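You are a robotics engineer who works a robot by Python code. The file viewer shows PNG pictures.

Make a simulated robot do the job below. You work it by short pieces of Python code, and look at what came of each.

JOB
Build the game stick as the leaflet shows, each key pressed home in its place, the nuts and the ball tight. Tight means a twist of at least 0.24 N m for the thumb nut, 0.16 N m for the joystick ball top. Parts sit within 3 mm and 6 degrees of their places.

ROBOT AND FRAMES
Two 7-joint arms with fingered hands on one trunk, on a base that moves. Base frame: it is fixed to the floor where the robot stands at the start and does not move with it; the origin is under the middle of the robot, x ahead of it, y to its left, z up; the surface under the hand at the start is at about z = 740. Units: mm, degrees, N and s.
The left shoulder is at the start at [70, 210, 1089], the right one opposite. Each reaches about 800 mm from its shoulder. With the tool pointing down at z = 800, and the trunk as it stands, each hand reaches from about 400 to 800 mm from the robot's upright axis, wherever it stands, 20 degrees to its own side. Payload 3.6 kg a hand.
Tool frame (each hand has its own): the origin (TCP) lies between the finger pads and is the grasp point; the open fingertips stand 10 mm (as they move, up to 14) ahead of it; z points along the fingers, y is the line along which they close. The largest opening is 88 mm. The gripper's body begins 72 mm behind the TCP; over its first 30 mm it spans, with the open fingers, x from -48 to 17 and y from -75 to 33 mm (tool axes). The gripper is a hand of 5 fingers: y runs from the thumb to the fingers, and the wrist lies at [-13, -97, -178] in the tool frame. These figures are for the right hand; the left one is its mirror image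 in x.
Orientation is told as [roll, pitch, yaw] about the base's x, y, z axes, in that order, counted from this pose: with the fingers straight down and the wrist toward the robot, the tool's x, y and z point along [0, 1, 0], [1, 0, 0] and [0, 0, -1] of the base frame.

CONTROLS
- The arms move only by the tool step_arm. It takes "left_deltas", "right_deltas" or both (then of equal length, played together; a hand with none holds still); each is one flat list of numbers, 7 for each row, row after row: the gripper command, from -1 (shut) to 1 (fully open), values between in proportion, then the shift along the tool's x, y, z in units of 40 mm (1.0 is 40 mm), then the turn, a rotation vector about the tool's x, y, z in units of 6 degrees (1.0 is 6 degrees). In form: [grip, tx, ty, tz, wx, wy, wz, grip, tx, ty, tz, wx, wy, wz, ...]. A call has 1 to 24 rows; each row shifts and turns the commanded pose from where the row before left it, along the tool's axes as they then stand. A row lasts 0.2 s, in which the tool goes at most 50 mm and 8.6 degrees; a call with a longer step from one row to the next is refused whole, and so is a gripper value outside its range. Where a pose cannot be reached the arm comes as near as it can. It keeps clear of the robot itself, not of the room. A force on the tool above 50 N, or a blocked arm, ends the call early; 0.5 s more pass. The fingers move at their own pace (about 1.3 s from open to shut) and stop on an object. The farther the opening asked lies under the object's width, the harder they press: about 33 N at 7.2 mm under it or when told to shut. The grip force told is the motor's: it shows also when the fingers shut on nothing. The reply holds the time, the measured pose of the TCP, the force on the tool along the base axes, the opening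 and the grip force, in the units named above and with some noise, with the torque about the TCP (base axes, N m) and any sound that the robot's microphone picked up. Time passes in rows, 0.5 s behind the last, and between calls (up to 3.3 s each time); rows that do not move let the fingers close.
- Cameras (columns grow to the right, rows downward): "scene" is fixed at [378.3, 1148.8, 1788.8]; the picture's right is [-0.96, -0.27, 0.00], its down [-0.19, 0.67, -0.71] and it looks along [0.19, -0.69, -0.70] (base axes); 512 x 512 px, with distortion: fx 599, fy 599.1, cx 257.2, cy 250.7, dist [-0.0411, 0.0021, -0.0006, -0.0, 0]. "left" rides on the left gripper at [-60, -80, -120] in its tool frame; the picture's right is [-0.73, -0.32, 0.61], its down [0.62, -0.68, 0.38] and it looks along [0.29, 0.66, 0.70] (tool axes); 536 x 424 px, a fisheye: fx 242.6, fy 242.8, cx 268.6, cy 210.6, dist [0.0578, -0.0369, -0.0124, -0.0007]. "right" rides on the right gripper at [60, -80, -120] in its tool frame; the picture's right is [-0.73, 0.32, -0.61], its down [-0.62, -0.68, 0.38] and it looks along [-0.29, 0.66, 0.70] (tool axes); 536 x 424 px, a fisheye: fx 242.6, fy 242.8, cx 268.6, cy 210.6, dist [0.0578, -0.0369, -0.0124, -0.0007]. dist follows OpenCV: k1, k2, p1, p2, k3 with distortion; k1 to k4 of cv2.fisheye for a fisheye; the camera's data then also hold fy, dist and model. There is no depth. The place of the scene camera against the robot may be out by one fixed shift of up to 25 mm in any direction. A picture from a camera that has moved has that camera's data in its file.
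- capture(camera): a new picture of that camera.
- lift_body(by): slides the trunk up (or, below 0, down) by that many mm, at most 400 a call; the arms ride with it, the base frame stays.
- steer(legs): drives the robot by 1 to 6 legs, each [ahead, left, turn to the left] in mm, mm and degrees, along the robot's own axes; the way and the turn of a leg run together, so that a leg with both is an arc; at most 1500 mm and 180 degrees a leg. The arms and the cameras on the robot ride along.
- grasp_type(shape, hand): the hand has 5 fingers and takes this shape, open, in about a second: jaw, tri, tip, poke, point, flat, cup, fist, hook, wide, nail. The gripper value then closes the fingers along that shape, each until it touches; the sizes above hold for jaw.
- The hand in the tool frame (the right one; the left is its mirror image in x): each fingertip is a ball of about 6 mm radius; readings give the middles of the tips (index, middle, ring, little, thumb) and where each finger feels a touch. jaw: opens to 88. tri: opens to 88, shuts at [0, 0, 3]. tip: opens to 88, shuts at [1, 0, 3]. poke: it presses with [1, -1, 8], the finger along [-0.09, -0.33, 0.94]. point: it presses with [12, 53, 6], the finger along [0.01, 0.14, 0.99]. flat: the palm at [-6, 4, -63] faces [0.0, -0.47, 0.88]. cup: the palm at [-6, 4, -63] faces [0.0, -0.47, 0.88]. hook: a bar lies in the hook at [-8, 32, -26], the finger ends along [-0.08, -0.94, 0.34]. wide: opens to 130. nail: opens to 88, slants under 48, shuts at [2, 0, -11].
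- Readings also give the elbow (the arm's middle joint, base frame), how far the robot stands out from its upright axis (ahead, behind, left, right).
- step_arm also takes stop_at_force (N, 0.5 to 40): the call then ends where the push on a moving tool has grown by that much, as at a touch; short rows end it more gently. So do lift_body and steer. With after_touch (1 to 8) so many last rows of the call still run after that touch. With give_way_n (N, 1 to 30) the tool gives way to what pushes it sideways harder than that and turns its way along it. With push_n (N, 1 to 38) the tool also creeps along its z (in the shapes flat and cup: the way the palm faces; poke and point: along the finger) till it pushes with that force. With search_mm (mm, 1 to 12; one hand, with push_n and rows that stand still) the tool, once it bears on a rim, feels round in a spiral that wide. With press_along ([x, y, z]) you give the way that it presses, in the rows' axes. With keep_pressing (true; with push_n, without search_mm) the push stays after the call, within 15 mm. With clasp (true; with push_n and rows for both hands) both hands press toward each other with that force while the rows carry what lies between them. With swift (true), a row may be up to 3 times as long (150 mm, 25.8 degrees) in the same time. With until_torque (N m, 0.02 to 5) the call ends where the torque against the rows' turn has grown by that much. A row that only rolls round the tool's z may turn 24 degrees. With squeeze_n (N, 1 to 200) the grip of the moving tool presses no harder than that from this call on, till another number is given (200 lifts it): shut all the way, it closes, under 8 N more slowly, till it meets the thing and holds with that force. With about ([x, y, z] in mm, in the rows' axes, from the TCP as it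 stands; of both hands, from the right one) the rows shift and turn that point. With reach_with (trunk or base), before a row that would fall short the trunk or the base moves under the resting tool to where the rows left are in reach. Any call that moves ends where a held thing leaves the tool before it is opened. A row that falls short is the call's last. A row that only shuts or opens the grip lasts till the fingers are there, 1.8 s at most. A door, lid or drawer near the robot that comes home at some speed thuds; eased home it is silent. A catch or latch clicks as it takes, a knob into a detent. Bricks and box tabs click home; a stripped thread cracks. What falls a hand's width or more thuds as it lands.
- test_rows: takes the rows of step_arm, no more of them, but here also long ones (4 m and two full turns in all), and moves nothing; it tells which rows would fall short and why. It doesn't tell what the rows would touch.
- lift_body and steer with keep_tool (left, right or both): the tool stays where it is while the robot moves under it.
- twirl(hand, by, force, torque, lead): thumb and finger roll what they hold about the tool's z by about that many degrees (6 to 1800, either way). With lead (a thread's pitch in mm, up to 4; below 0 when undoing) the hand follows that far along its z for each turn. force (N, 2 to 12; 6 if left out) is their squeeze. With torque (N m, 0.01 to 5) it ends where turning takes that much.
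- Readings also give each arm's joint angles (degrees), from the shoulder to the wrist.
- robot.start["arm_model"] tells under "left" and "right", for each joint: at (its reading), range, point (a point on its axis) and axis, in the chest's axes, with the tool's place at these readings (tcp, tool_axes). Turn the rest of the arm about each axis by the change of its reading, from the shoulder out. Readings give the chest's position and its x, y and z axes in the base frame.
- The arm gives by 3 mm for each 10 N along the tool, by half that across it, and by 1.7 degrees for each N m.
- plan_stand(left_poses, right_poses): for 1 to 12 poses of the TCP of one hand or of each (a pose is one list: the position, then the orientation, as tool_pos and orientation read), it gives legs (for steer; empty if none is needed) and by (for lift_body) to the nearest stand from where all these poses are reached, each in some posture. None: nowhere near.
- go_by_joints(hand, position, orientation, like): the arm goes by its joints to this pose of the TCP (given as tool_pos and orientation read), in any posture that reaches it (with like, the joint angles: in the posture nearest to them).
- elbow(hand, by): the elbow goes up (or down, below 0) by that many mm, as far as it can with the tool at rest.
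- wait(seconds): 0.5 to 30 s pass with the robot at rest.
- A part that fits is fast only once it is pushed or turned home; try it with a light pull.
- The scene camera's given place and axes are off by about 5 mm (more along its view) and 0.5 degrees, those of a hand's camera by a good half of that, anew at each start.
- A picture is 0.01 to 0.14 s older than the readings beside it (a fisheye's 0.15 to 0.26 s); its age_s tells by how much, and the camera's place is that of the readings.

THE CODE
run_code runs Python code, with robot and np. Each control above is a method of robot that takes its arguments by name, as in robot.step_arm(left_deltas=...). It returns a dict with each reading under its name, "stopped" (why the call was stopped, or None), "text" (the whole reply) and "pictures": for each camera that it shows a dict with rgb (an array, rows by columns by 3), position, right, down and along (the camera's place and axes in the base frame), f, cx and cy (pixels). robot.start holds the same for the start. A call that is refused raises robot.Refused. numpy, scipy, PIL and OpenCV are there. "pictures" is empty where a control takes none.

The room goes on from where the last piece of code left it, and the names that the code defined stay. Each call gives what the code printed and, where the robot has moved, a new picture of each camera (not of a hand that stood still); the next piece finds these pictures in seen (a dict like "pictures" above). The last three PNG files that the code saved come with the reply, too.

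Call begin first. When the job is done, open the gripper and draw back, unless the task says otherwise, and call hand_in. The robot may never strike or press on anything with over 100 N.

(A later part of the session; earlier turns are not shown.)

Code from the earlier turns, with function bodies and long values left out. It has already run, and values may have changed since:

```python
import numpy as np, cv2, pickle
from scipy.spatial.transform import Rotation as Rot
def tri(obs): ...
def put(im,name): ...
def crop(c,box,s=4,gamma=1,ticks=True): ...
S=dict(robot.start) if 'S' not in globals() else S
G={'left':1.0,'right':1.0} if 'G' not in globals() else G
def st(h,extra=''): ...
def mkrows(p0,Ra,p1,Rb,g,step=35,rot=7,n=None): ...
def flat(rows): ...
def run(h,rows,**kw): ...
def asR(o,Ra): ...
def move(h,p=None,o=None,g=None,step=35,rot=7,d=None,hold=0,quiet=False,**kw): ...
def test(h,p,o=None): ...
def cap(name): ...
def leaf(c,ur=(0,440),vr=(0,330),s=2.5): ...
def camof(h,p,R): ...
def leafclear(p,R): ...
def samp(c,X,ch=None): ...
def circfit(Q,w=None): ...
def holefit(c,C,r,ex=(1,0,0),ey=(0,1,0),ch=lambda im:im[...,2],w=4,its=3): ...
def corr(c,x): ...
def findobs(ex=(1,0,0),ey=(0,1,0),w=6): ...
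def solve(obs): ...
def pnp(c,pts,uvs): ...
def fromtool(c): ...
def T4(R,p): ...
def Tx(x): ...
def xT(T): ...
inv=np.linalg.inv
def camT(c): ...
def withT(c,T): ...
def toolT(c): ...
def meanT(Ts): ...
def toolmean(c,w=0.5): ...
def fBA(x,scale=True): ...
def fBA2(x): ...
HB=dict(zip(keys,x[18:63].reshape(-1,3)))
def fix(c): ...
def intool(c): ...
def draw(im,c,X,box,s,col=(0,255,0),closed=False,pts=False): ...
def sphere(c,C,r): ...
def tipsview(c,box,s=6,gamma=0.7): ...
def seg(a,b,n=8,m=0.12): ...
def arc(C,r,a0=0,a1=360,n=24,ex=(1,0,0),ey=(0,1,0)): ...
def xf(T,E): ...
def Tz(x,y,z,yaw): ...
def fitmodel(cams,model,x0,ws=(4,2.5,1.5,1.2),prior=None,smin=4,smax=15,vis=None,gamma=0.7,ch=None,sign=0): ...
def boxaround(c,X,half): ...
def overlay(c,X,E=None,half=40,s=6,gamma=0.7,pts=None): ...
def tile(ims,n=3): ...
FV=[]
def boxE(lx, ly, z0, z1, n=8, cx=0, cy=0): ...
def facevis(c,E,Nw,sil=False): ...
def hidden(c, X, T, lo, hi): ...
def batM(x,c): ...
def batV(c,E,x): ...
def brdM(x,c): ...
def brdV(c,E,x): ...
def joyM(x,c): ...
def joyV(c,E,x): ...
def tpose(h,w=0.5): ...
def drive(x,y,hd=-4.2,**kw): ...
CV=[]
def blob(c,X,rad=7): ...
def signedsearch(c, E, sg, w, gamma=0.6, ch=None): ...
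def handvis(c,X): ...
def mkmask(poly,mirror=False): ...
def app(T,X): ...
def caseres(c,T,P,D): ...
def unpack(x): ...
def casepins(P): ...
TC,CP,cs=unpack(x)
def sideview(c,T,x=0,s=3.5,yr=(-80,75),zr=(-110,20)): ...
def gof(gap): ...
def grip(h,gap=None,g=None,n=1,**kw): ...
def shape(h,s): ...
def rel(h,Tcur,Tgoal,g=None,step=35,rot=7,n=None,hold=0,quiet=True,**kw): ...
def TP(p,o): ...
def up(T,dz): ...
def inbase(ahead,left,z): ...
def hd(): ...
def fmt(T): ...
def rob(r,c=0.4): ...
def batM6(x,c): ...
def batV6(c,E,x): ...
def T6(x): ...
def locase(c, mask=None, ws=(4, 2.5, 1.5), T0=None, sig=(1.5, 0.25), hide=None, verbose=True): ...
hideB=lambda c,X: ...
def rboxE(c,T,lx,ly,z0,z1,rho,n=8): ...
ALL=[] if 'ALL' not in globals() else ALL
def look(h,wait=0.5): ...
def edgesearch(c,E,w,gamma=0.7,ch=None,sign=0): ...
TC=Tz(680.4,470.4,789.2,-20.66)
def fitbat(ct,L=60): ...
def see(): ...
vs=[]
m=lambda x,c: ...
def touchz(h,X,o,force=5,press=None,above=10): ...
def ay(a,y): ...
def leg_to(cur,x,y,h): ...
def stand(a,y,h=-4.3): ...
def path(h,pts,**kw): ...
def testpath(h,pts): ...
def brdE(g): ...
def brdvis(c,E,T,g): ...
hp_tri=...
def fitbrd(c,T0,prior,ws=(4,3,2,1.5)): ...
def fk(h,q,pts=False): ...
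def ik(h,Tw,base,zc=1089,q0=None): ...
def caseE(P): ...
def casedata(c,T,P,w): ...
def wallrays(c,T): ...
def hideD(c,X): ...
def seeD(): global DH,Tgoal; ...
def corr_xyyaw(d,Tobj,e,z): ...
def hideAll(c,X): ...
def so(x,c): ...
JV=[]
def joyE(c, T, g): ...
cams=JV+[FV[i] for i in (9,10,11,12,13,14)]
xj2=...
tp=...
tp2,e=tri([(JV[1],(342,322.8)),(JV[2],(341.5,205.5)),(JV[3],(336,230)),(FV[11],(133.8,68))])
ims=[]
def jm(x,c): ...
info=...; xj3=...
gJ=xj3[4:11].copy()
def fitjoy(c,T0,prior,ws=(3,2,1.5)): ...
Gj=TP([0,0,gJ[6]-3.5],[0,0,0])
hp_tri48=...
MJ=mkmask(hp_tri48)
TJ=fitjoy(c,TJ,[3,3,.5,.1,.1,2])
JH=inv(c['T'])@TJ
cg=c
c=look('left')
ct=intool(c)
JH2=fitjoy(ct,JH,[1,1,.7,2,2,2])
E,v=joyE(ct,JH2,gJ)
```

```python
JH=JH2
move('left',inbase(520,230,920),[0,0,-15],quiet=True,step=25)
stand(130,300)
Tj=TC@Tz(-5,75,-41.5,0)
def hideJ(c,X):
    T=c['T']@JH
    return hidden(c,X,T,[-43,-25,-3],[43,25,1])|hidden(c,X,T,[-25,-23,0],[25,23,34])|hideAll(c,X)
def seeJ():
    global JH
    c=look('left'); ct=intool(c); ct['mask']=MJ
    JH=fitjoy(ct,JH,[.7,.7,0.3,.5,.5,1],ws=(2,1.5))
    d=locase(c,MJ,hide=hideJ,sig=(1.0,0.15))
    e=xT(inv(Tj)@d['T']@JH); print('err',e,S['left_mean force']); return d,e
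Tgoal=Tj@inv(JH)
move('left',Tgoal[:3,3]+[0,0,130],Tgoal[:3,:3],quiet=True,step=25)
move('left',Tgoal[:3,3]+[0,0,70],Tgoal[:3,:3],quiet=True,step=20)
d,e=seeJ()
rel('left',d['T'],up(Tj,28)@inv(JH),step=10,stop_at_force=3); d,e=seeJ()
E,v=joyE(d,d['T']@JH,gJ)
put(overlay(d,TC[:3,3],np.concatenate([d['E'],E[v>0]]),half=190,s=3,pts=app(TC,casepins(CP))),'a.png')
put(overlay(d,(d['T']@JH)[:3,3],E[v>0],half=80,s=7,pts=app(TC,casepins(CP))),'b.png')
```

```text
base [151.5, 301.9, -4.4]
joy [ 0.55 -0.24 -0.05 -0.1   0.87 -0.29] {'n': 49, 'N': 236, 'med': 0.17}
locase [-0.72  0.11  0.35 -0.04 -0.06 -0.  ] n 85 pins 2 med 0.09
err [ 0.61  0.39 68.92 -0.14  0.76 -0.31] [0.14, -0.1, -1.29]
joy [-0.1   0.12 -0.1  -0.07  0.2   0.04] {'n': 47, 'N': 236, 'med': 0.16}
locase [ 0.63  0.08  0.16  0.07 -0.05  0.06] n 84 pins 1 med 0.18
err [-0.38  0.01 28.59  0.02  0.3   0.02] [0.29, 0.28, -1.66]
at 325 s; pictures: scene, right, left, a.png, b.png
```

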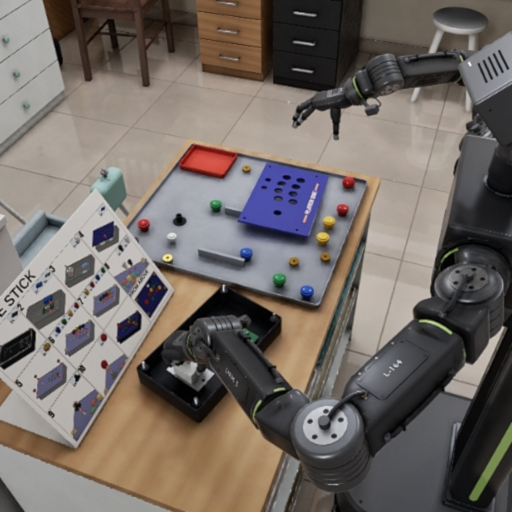

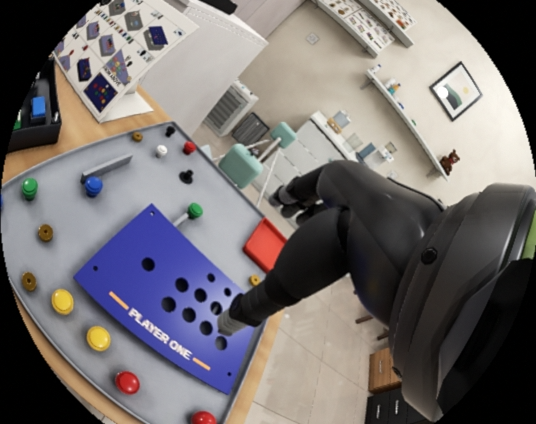

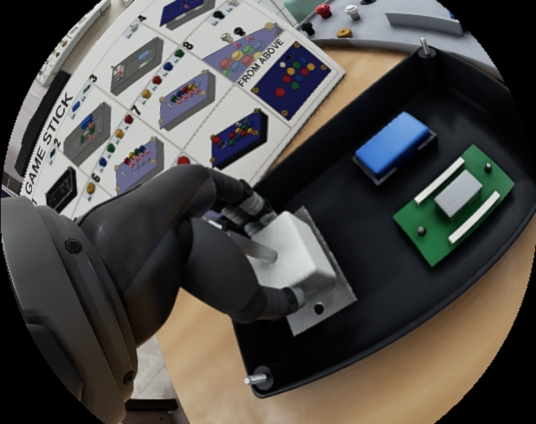

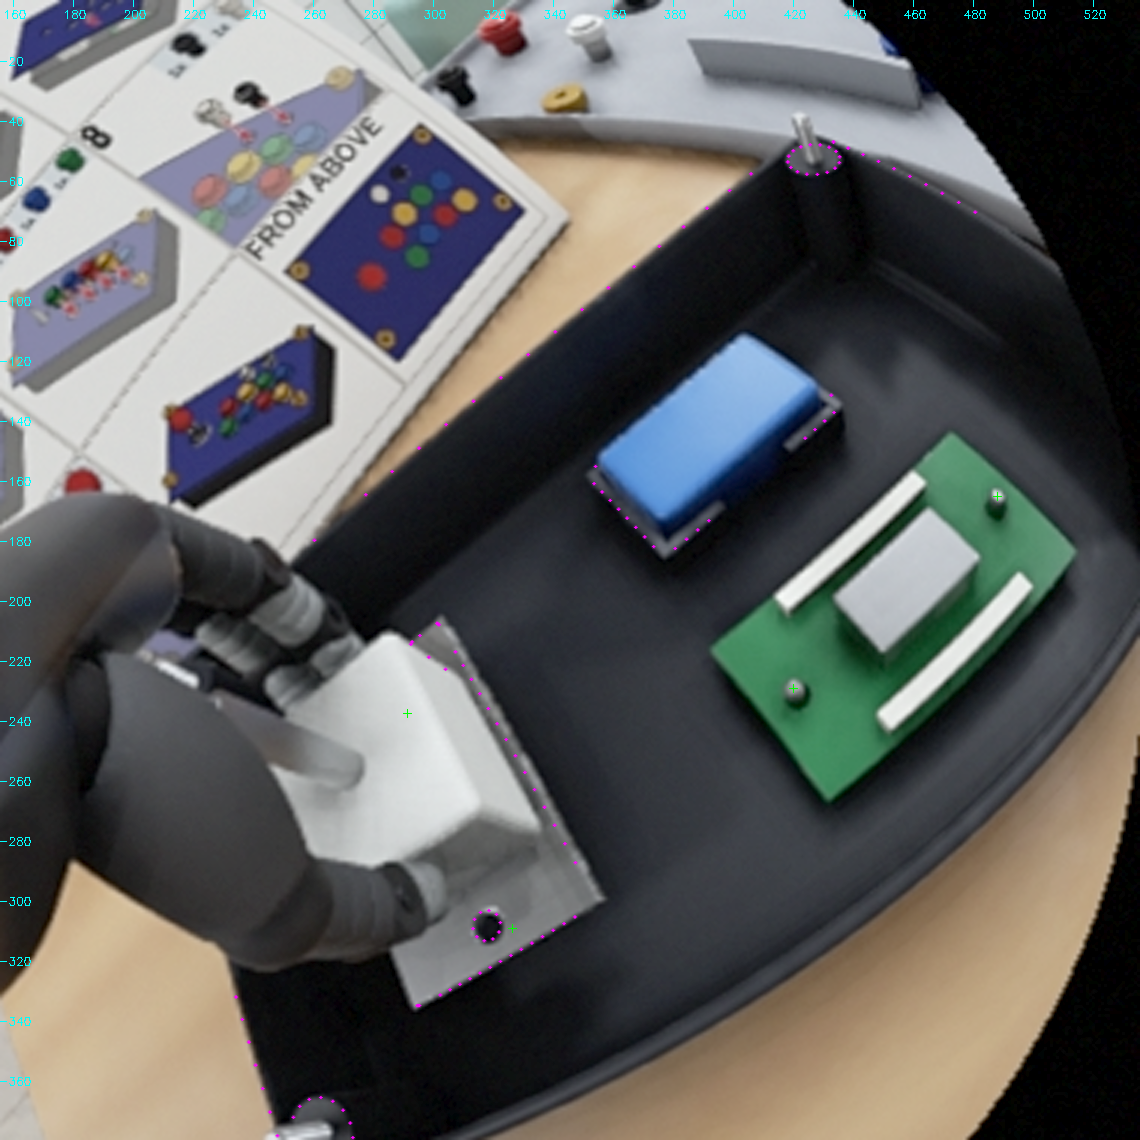

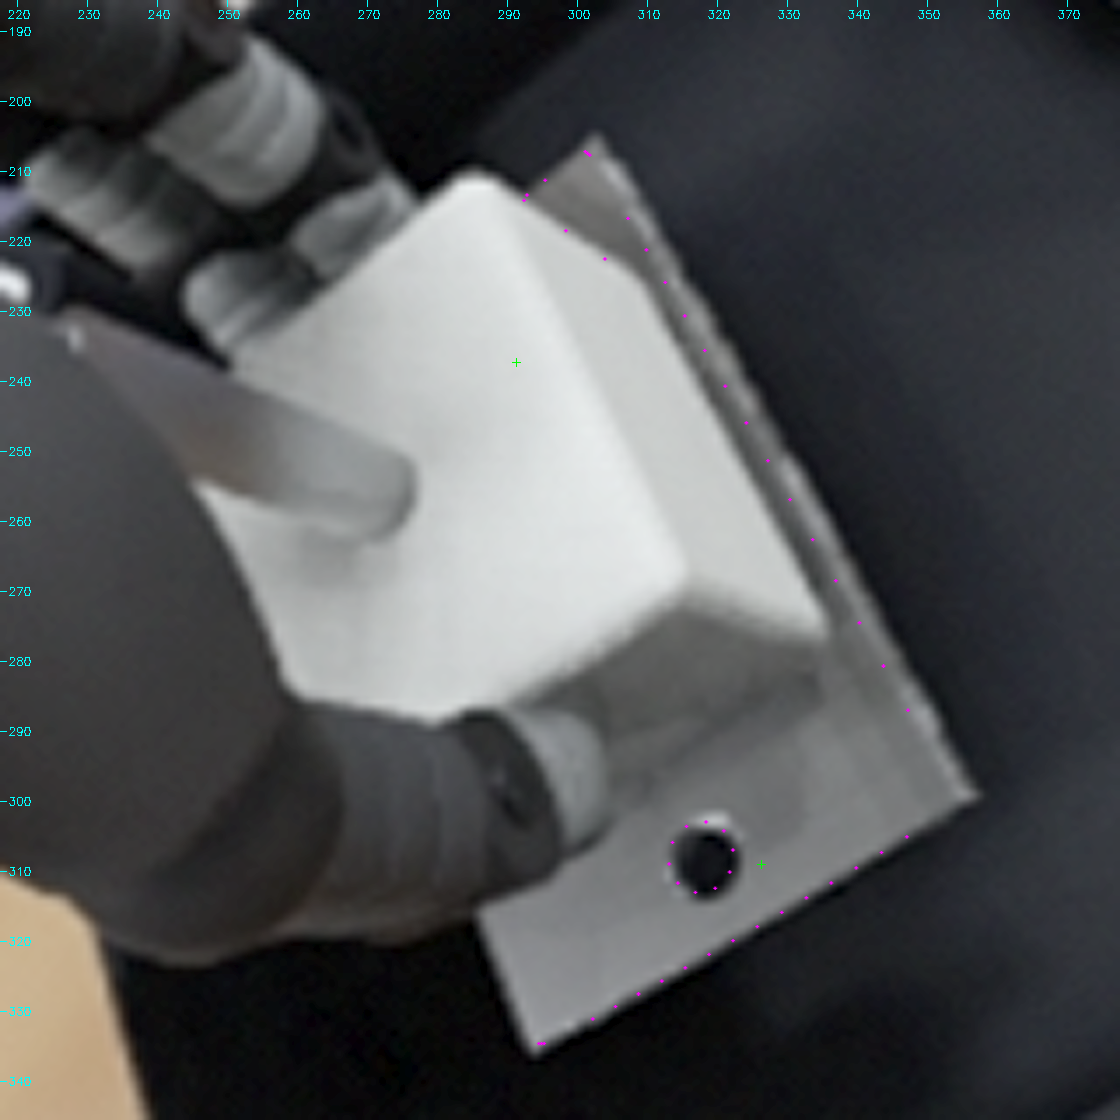

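```python
rel('left',d['T'],corr_xyyaw(d,Tj,e+[-0.2,-0.2,0,0,0,0],-4),step=2,stop_at_force=4,quiet=False)
d,e=seeJ(); E,v=joyE(d,d['T']@JH,gJ)
put(overlay(d,(d['T']@JH)[:3,3],E[v>0],half=80,s=7,pts=app(TC,casepins(CP))),'b.png')
```

```text
left t 328.8 p [701.3, 542.7, 777.9] o [-0.6, -0.3, -20.6] F [0.6, 0.8, 0.0] M [-0.01, 0.03, 0.02] gap 39.6 gf 15.2 stop: stopped in row 17 (left hand): the force on the tool changed by as much as was asked; the commanded pose now lies on the row's line, as far along as the tool got
    | left_touch: [[-7.1, 23.7, 3.2], [6.7, 24.0, 4.2], -, -, [-0.2, -24.0, 2.0]]
    | left joints allow a turn about the tool's z of: [100.0, -130.0]
    | stopped in row 17 (left hand): the force on the tool changed by as much as was asked; the commanded pose now lies on the row's line, as far along as the tool got
joy [ 0.04  0.48 -0.    0.1   0.54  0.03] {'n': 48, 'N': 236, 'med': 0.11}
locase [-0.53  0.55  0.72  0.06 -0.05  0.02] n 83 pins 1 med 0.21
err [ 0.48 -0.06  0.52  0.12  0.85  0.02] [0.6, 1.29, 0.25]
at 329 s; pictures: scene, left, b.png
```

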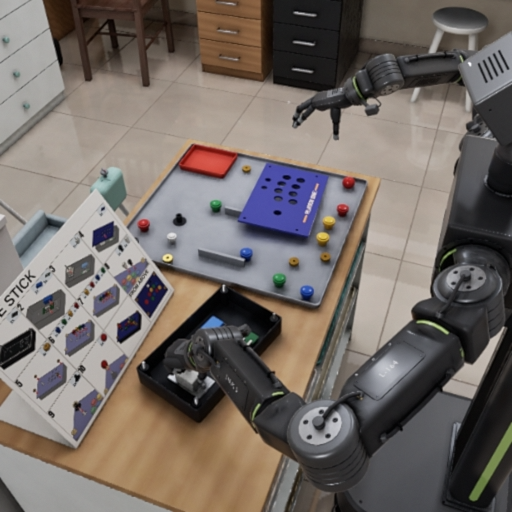

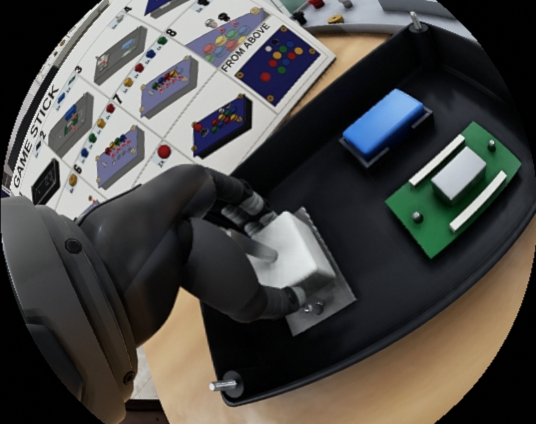

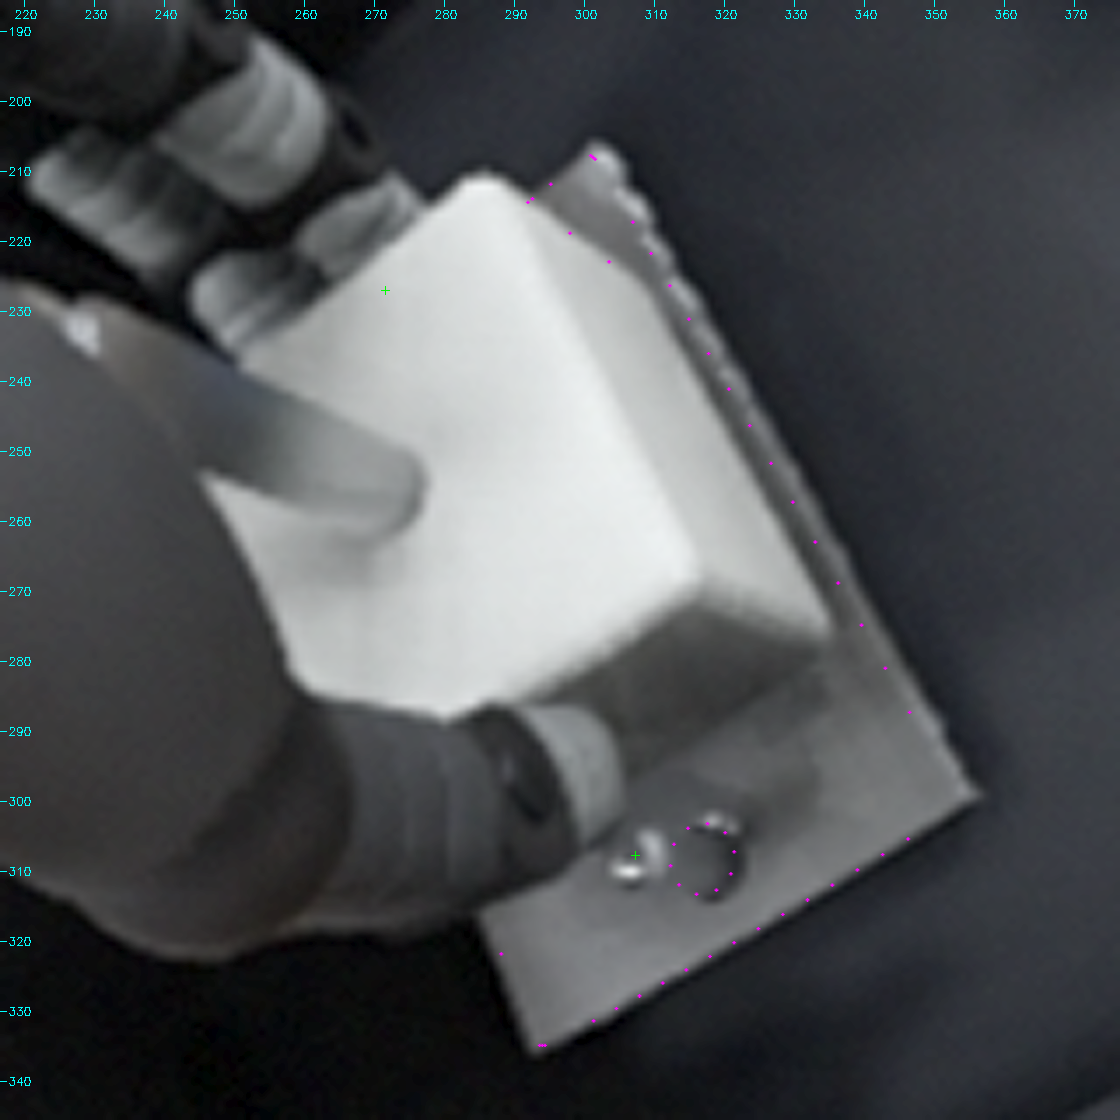

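```python
run('left',[[G['left'],0,0,0,0,0,0]]*5,push_n=6); st('left')
run('left',[[G['left'],0,0,-1.2/40,0,0,0]])
grip('left',58,n=2); st('left')
move('left',d=[0,0,15],step=5,stop_at_force=3,quiet=True); move('left',d=[0,0,85],step=20,quiet=True)
vs2=[]
for p,o in (([730,580,875],[0,0,-21]),([760,560,880],[0,0,15])):
    move('left',p,o,quiet=True); 
    d=locase(look('left'),mkmask(hp_tri),hide=lambda c,X:hidden(c,X,Tj,[-43,-25,-3],[43,25,1])|hidden(c,X,Tj,[-25,-23,0],[25,23,34])|hideAll(c,X)); vs2.append(d)
    Tq=fitjoy(d,Tj,[2,2,1,1,1,2])
put(tile([overlay(d,Tj[:3,3]+[0,0,20],joyE(d,Tj,gJ)[0][joyE(d,Tj,gJ)[1]>0],half=80,s=5,pts=app(TC,casepins(CP))) for d in vs2],2),'b.png')
```

```text
left t 330.7 p [701.3, 542.8, 777.5] o [-0.5, -0.5, -20.7] F [1.1, 0.6, 5.2] M [0.0, 0.0, -0.02] gap 39.6 gf 14.9 stop: None
    | left_mean force: [0.77, 0.97, 3.25]
    | left_touch: [[-7.1, 23.4, 2.8], [6.9, 23.7, 4.1], -, -, [-0.1, -24.1, 2.3]]
    | right_mean force: [-0.2, -0.05, -0.1]
    | left joints allow a turn about the tool's z of: [100.0, -130.0]
 left t 333.6 p [701.2, 542.4, 778.0] o [-0.6, -0.3, -20.6] F [0.0, 0.1, -0.2] M [-0.03, 0.02, -0.01] gap 58.2 gf 0.2 stop: None
    | left_mean force: [0.02, 0.29, 0.1]
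    | right_mean force: [0.29, 0.08, -0.07]
    | left joints allow a turn about the tool's z of: [100.0, -130.0]
locase [ 0.23  0.4   0.51 -0.05 -0.01 -0.28] n 133 pins 3 med 0.08
joy [ 0.1  -0.36  0.27  0.44 -0.24 -0.28] {'n': 85, 'N': 236, 'med': 0.17}
locase [ 0.11  0.07 -0.12  0.01 -0.01 -0.  ] n 97 pins 3 med 0.15
joy [-0.32  0.68  0.51  2.92  0.42  0.2 ] {'n': 100, 'N': 236, 'med': 0.21}
at 341 s; pictures: scene, left, b.png
```

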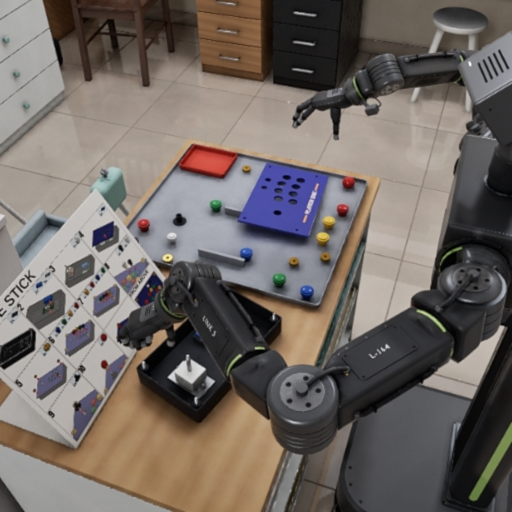

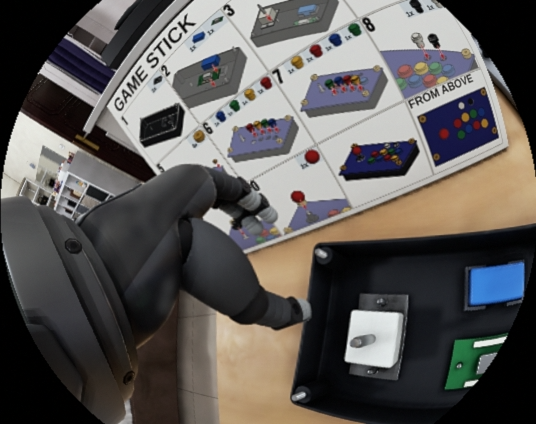

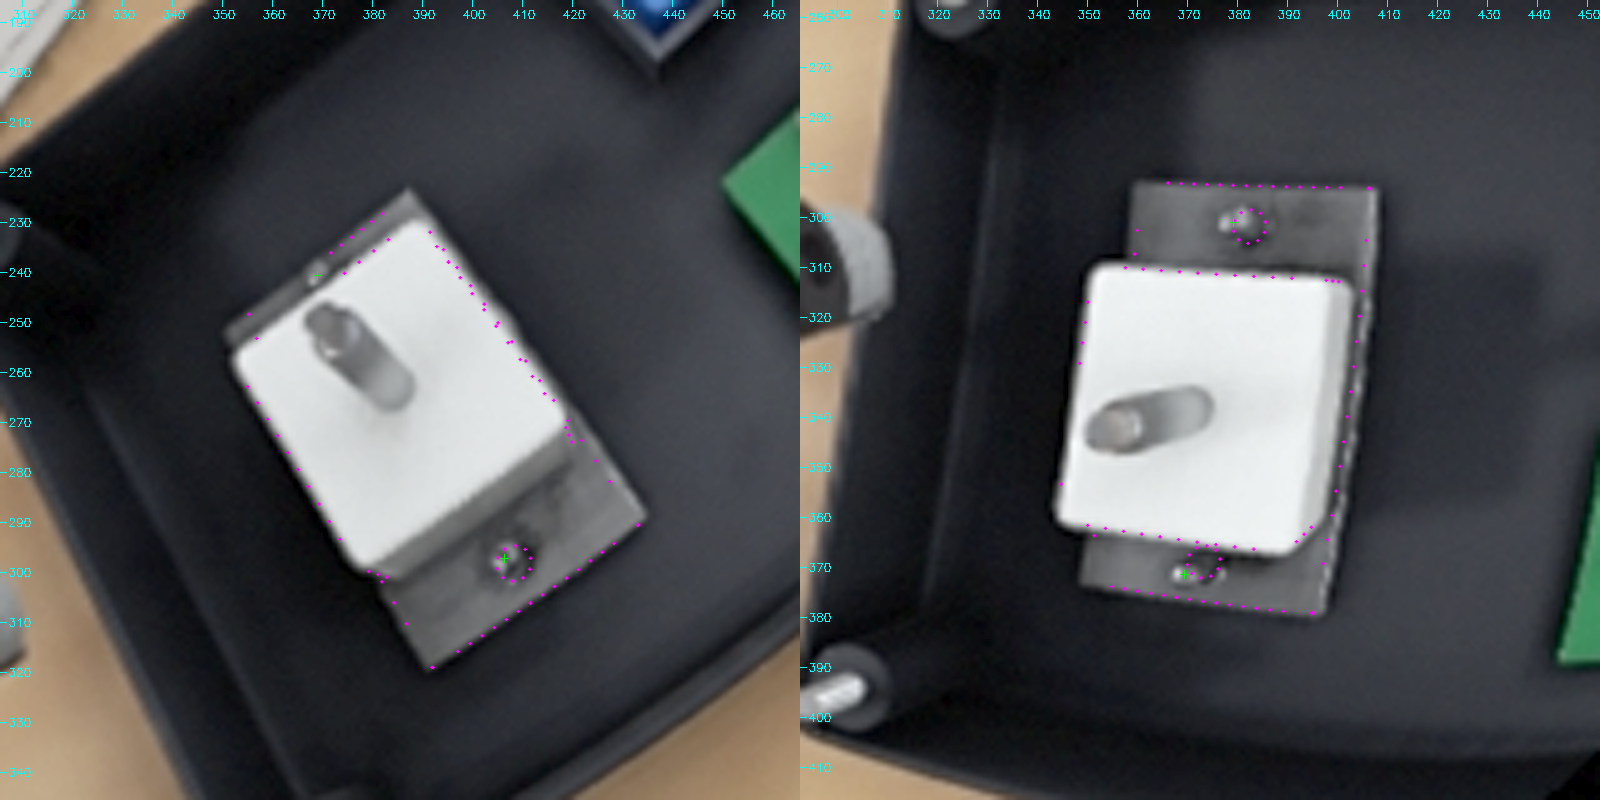

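```python
put(tile([overlay(FV[i],HB['t3'],half=32,s=6,gamma=0.5) for i in (2,3,4,5,7,8,11,12)],4),'a.png')
cands=[c for c in ALL if c['name']=='left' and abs(c['T'][0,3]-635)<5 and c['T'][2,3]<790]
put(crop(cands[0],(110,60,270,220),6,0.6),'b.png')
put(tile([overlay(c,[700,20,760],half=80,s=4,gamma=0.6) for c in (CV[3],CV[4],vs[2],JV[2])],2),'c.png')
```

```text
at 341 s; pictures: a.png, b.png, c.png
```

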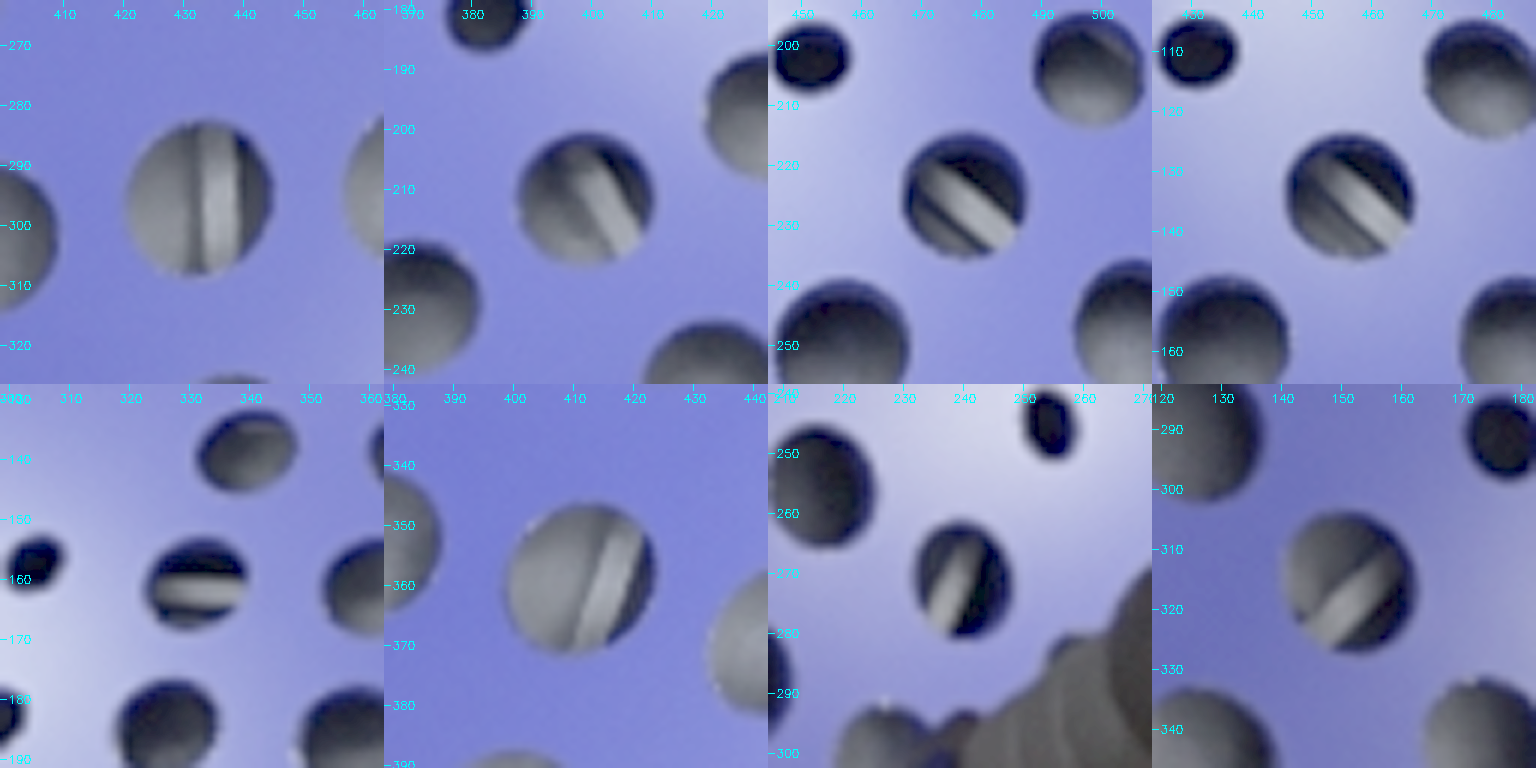

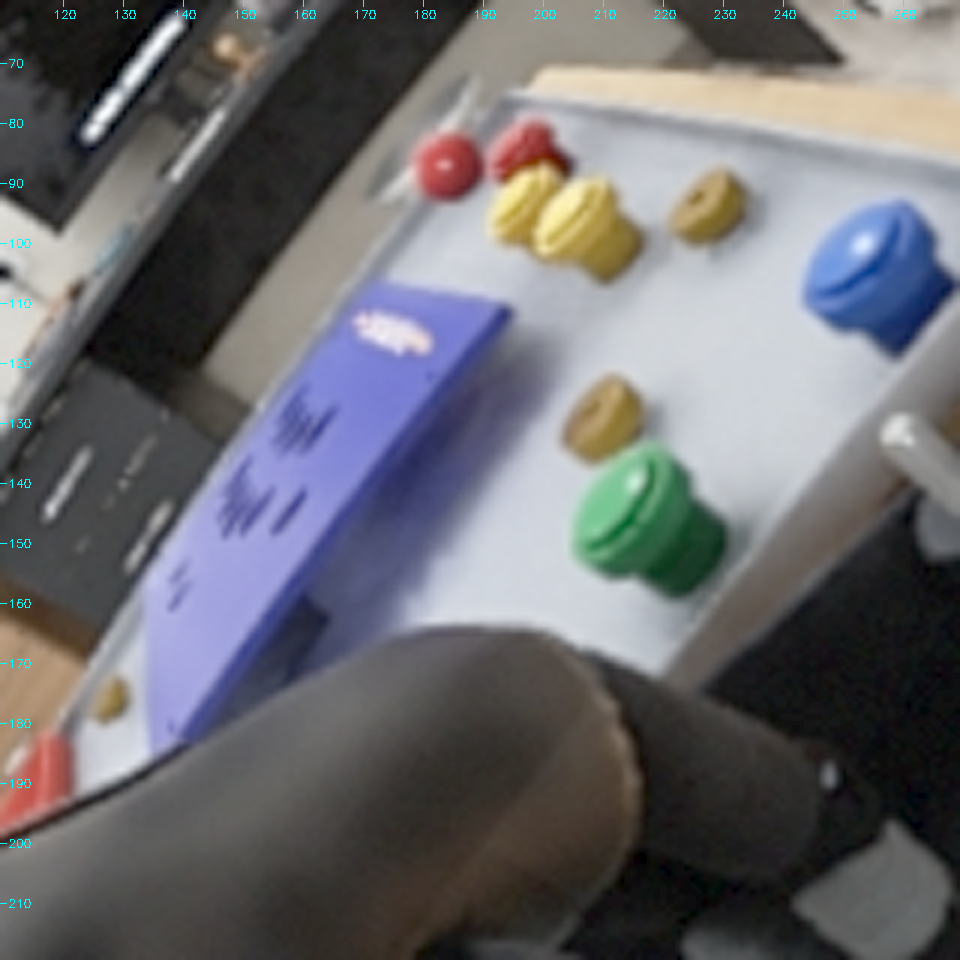

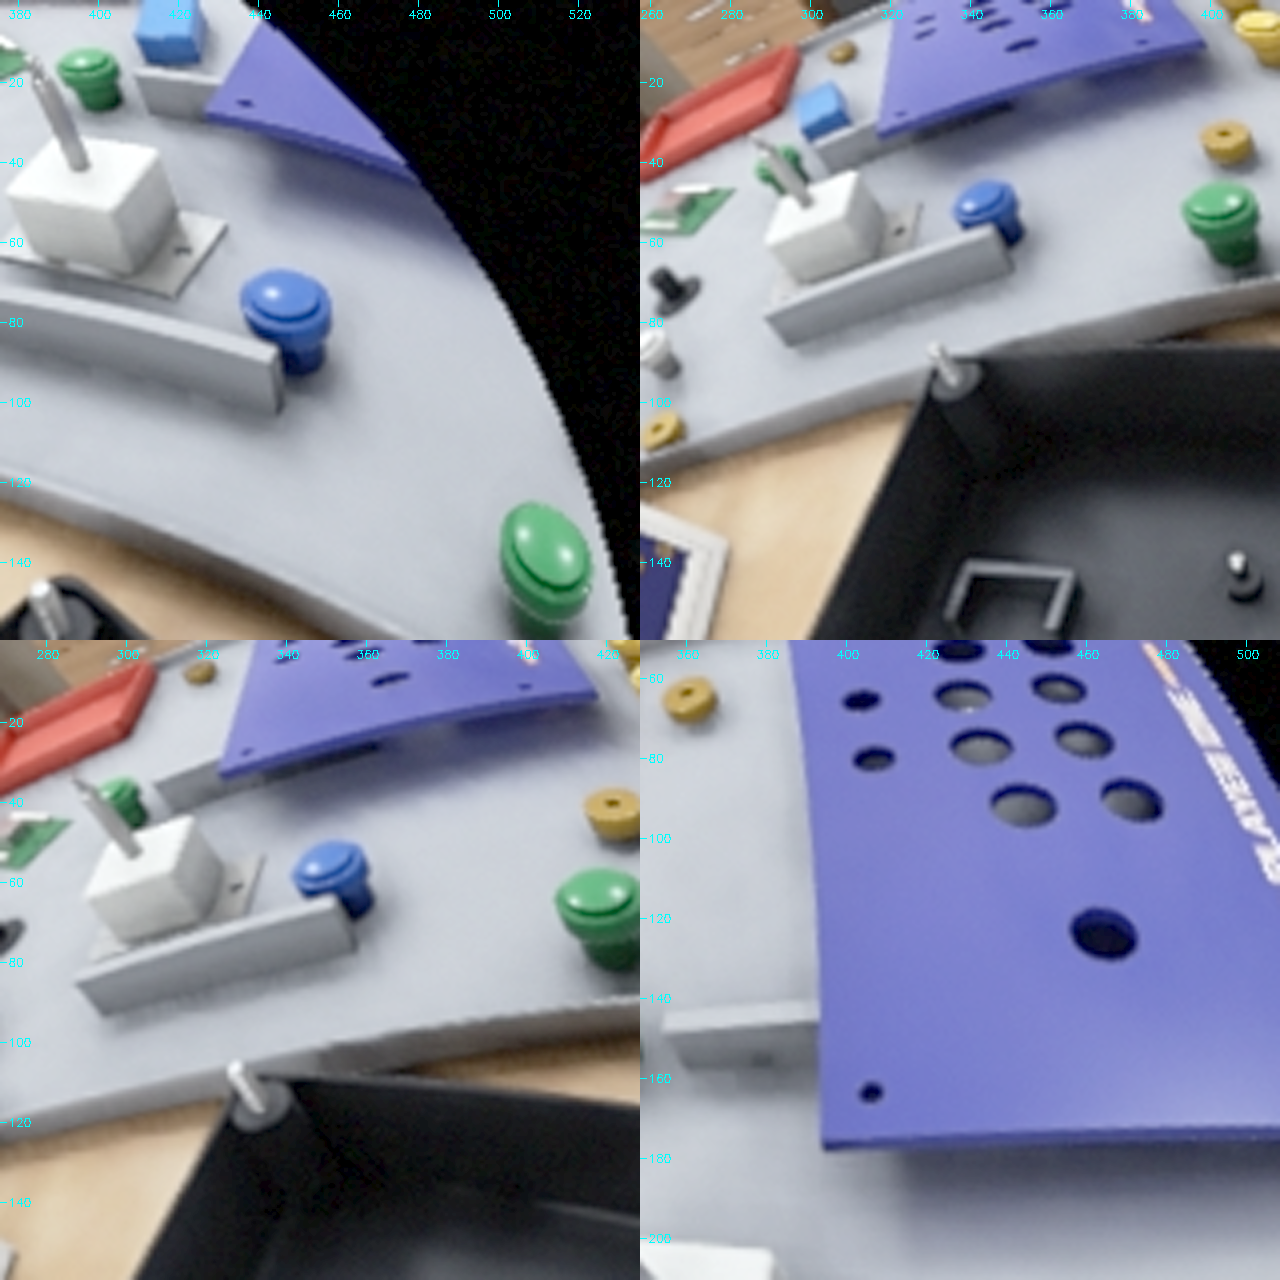

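```python
lib17=r'''
# plate frame = case frame when seated, origin on the plate's TOP; X=v, Y=-u
PL={'J':(-75,-5),'t1':(-15,8),'t2':(20,16),'t3':(55,16),'t4':(90,10),'b1':(-15,-32),'b2':(20,-24),'b3':(55,-24),'b4':(90,-30),'s1':(20,56),'s2':(60,56),'cBL':(-126,68),'cBR':(126,68),'cFL':(-126,-68),'cFR':(126,-68)}
def PX(k,z=0): return np.array([PL[k][1],-PL[k][0],z],float)
gP=np.array([82,-98,140,4,12,8,11,3.3,-0.3]) if 'gP' not in globals() else gP
def plateE(c,T,g,skip=()):
    E=[];v=[]
    for k in PL:
        r={'J':g[6],'t':g[4],'b':g[4],'s':g[5],'c':g[7]}[k[0]]; n=12 if k[0]=='c' else 20
        E.append(arc(PX(k,g[8]),r,n=n)); v+=[0 if k in skip else 1]*n
    E=xf(T,np.concatenate(E))
    Eb,Nb=boxE(g[0]-g[1],2*g[2],-g[3],0,24,cx=(g[0]+g[1])/2); Eb=xf(T,Eb); s=facevis(c,Eb,Nb@T[:3,:3].T,True); s[192:]=0
    E=np.concatenate([E,Eb]); return E,np.r_[v,s]*handvis(c,E[:,0])
def fitplate(c,T0,prior,ws=(4,2.5,1.5),skip=(),verbose=True,outline=1):
    def vis(c,E,x):
        v=plateE(c,T0@T6(x),gP,skip)[1]; v[268:]*=outline; return v
    x,info=fitmodel([c],lambda x,c:plateE(c,T0@T6(x),gP,skip)[0],np.zeros(6),ws=ws,vis=vis,prior=prior)
    if verbose: print('plate',x,info)
    return T0@T6(x)
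'''
open('lib17.py','w').write(lib17); exec(lib17)
A=np.array([PX(k) for k in PL]); B=np.array([HB[k] for k in PL]); Rr_,_=Rot.align_vectors(B-B.mean(0),A-A.mean(0)); TPl=T4(Rr_.as_matrix(),B.mean(0)-Rr_.apply(A.mean(0)))
xp,info=fitmodel(FV,lambda x,c:plateE(c,TPl@T6(x[:6]),x[6:])[0],np.r_[np.zeros(6),gP],ws=(4,2.5,1.5),vis=lambda c,E,x:plateE(c,TPl@T6(x[:6]),x[6:],('t3',))[1]);print(xp,info)
gP=xp[6:]; TPl=TPl@T6(xp[:6]); print(TPl, Rot.from_matrix(TPl[:3,:3]).as_euler('xyz',degrees=True))
ar=(gP[0]-gP[1])*2*gP[2]; m1=ar*np.array([(gP[0]+gP[1])/2,0.])
for k in PL:
    r={'J':gP[6],'t':gP[4],'b':gP[4],'s':gP[5],'c':gP[7]}[k[0]]; ar-=np.pi*r*r; m1-=np.pi*r*r*PX(k)[:2]
print('area',ar,'com',m1/ar)
E,v=plateE(FV[4],TPl,gP); put(overlay(FV[4],TPl[:3,3],E[v>0],half=150,s=3.5),'a.png')
```

```text
[  0.02   0.03   0.01  -0.31   0.28  -0.02  81.96 -99.96 139.86 -38.56  12.11   8.24  10.82   3.44  -0.07] {'n': 4622, 'N': 7552, 'med': 0.09}
[[  1.    -0.    -0.06 659.55]
 [  0.     1.    -0.07 -50.36]
 [  0.06   0.07   1.   766.68]
 [  0.     0.     0.     1.  ]] [ 4.28 -3.41  0.02]
area 46257.403422617215 com [-9.78  2.76]
at 341 s; pictures: a.png
```

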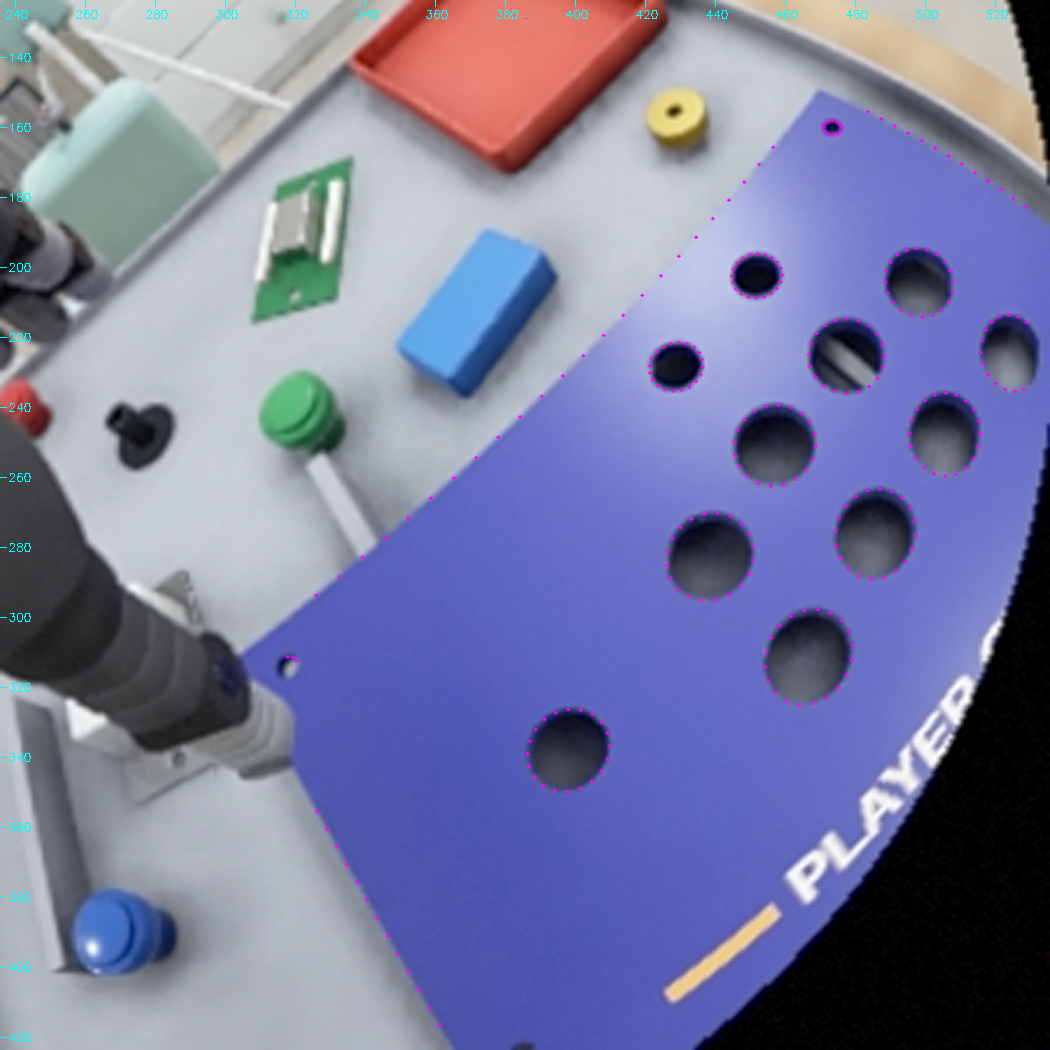

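```python
gP=np.array([82,-100,139.9,4,12.1,8.2,10.8,3.4,0.])
xp,info=fitmodel(FV,lambda x,c:plateE(c,TPl@T6(x[:6]),x[6:])[0],np.r_[np.zeros(6),gP],ws=(2,1.5),vis=lambda c,E,x:plateE(c,TPl@T6(x[:6]),x[6:],('t3',))[1],prior=[1]*6+[.5,.5,.5,1,.2,.2,.2,.2,.1]);print(xp,info)
gP=xp[6:]; TPl=TPl@T6(xp[:6]); print(app(TPl,[[-100,-140,0],[-100,140,0],[82,-140,0],[82,140,0],PX('b1'),PX('t2')]))
dv=PX('t2')-PX('b1'); GP=TP((PX('t2')+PX('b1'))/2+[0,0,-4.5],[0,0,np.degrees(np.arctan2(dv[1],dv[0]))])
move('left',inbase(480,230,930),[0,0,-20],quiet=True); shape('left','tip')
stand(110,-130)
Tg=TPl@up(GP,60); print(fmt(Tg),testpath('left',[(Tg[:3,3],Tg[:3,:3]),((TPl@GP)[:3,3],Tg[:3,:3])]))
move('left',Tg[:3,3],Tg[:3,:3],g=gof(40),quiet=True,step=25)
hp_tip40=[(0,190),(75,210),(185,160),(215,165),(250,198),(274,222),(268,238),(250,240),(252,252),(263,284),(300,286),(306,303),(275,318),(235,321),(185,292),(140,345),(130,424),(0,424)]
MP=mkmask(hp_tip40)
c=look('left'); c['mask']=MP; TP1=fitplate(c,TPl,[3,3,2,.5,.5,1],skip=('t3',))
rel('left',c['T'],TP1@up(GP,20),step=10)
c=look('left'); c['mask']=MP; TP1=fitplate(c,TP1,[3,3,2,.5,.5,1],skip=('t3',)); print(xT(inv(TP1@GP)@c['T']),S['left_fingertips'],S['left_finger_gap'])
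E,v=plateE(c,TP1,gP); put(overlay(c,TP1[:3,3],E[v>0],half=110,s=5),'a.png')
```

```text
[  0.    -0.    -0.01   0.     0.    -0.    81.96 -99.96 139.86   3.99  12.11   8.24  10.81   3.44  -0.05] {'n': 4622, 'N': 7552, 'med': 0.09}
[[ 560.39 -190.    750.29]
 [ 559.06   89.21  771.16]
 [ 742.07 -189.95  761.12]
 [ 740.74   89.27  781.98]
 [ 627.53  -35.41  765.89]
 [ 675.61  -70.3   766.13]]
base [100.2, -128.1, -4.1]
[648.28 -57.   821.26] [  5.47  -0.24 -35.96] every row is in reach
plate [ 0.76  0.88  0.25 -0.03  0.07  0.09] {'n': 279, 'N': 472, 'med': 0.13}
plate [ 0.12 -0.89 -0.63  0.    0.   -0.08] {'n': 250, 'N': 472, 'med': 0.14}
[  0.58  -0.94 -20.03   0.15   0.12  -0.24] [[0.2, 25.8, 2.4], [7.5, -3.5, -39.8], [21.2, -5.9, -46.4], [30.5, -7.3, -51.7], [0.3, -26.9, 1.4]] 39.6
at 351 s; pictures: scene, right, left, a.png
```

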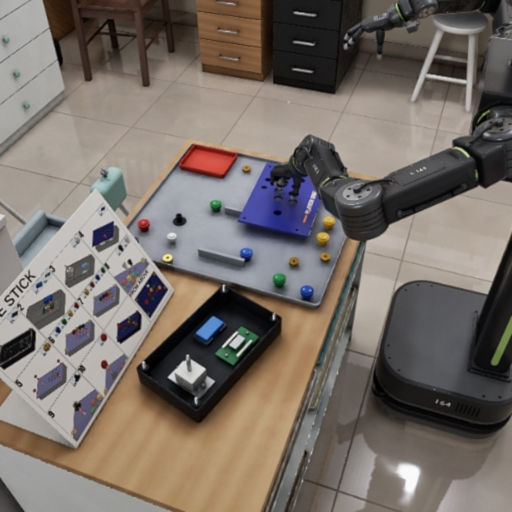

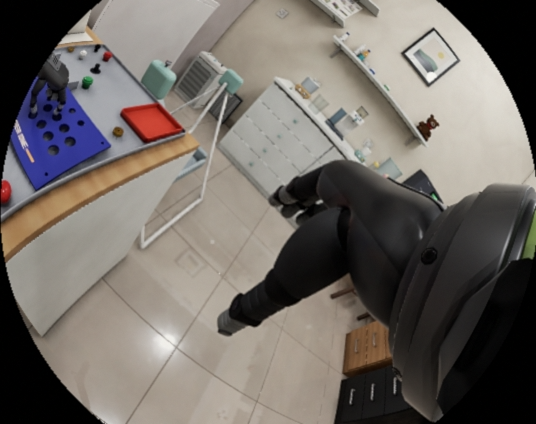

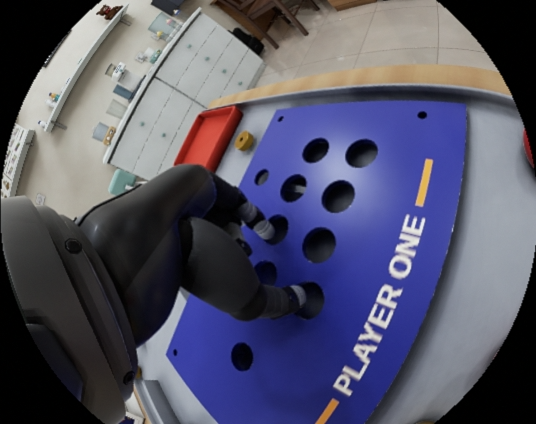

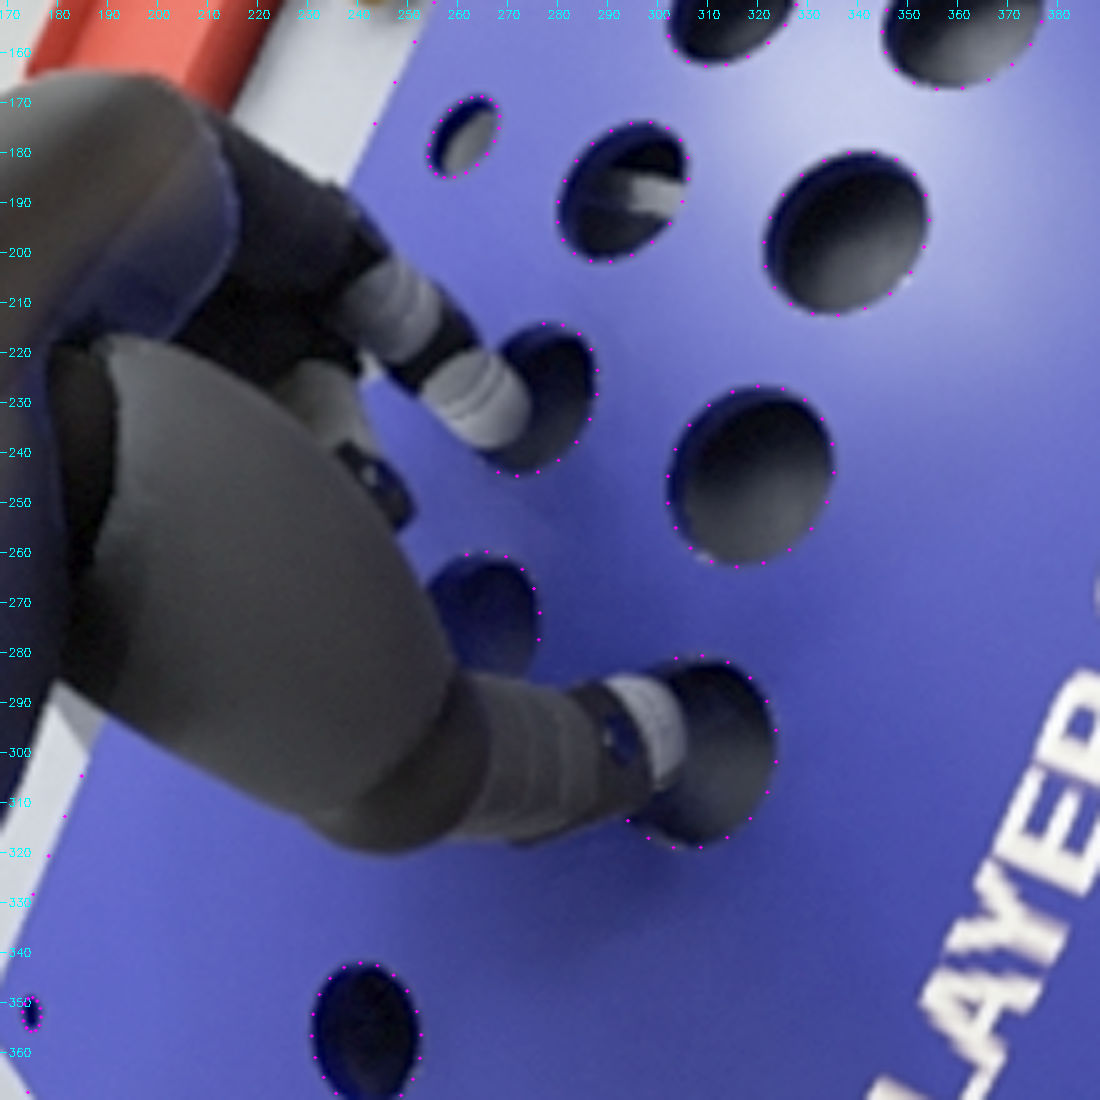

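```python
rel('left',c['T'],TP1@GP,step=2.5,stop_at_force=2.5,quiet=False)
c=look('left'); c['mask']=MP; TP2=fitplate(c,TP1,[3,3,2,.5,.5,1],skip=('t3',)); print(xT(inv(TP2@GP)@c['T'])); st('left')
put(overlay(c,TP1[:3,3],None,half=70,s=7),'a.png')
```

```text
left t 353.5 p [653.4, -52.6, 762.0] o [5.2, -0.5, -36.2] F [0.1, -0.4, 0.1] M [0.01, 0.03, -0.04] gap 39.6 gf 0.0 stop: None
    | left joints allow a turn about the tool's z of: [110.0, -130.0]
plate [ 0.28  0.03 -0.02 -0.03 -0.06 -0.02] {'n': 224, 'N': 472, 'med': 0.14}
[-0.6   0.65 -0.33 -0.22 -0.25  0.24]
 left t 354.0 p [653.6, -52.7, 761.9] o [5.2, -0.5, -36.2] F [0.1, -0.3, -0.2] M [0.01, 0.02, 0.01] gap 39.6 gf 0.1 stop: None
    | left_mean force: [-0.03, 0.06, 0.22]
    | right_mean force: [-0.14, -0.2, -0.04]
at 354 s; pictures: scene, left, a.png
```

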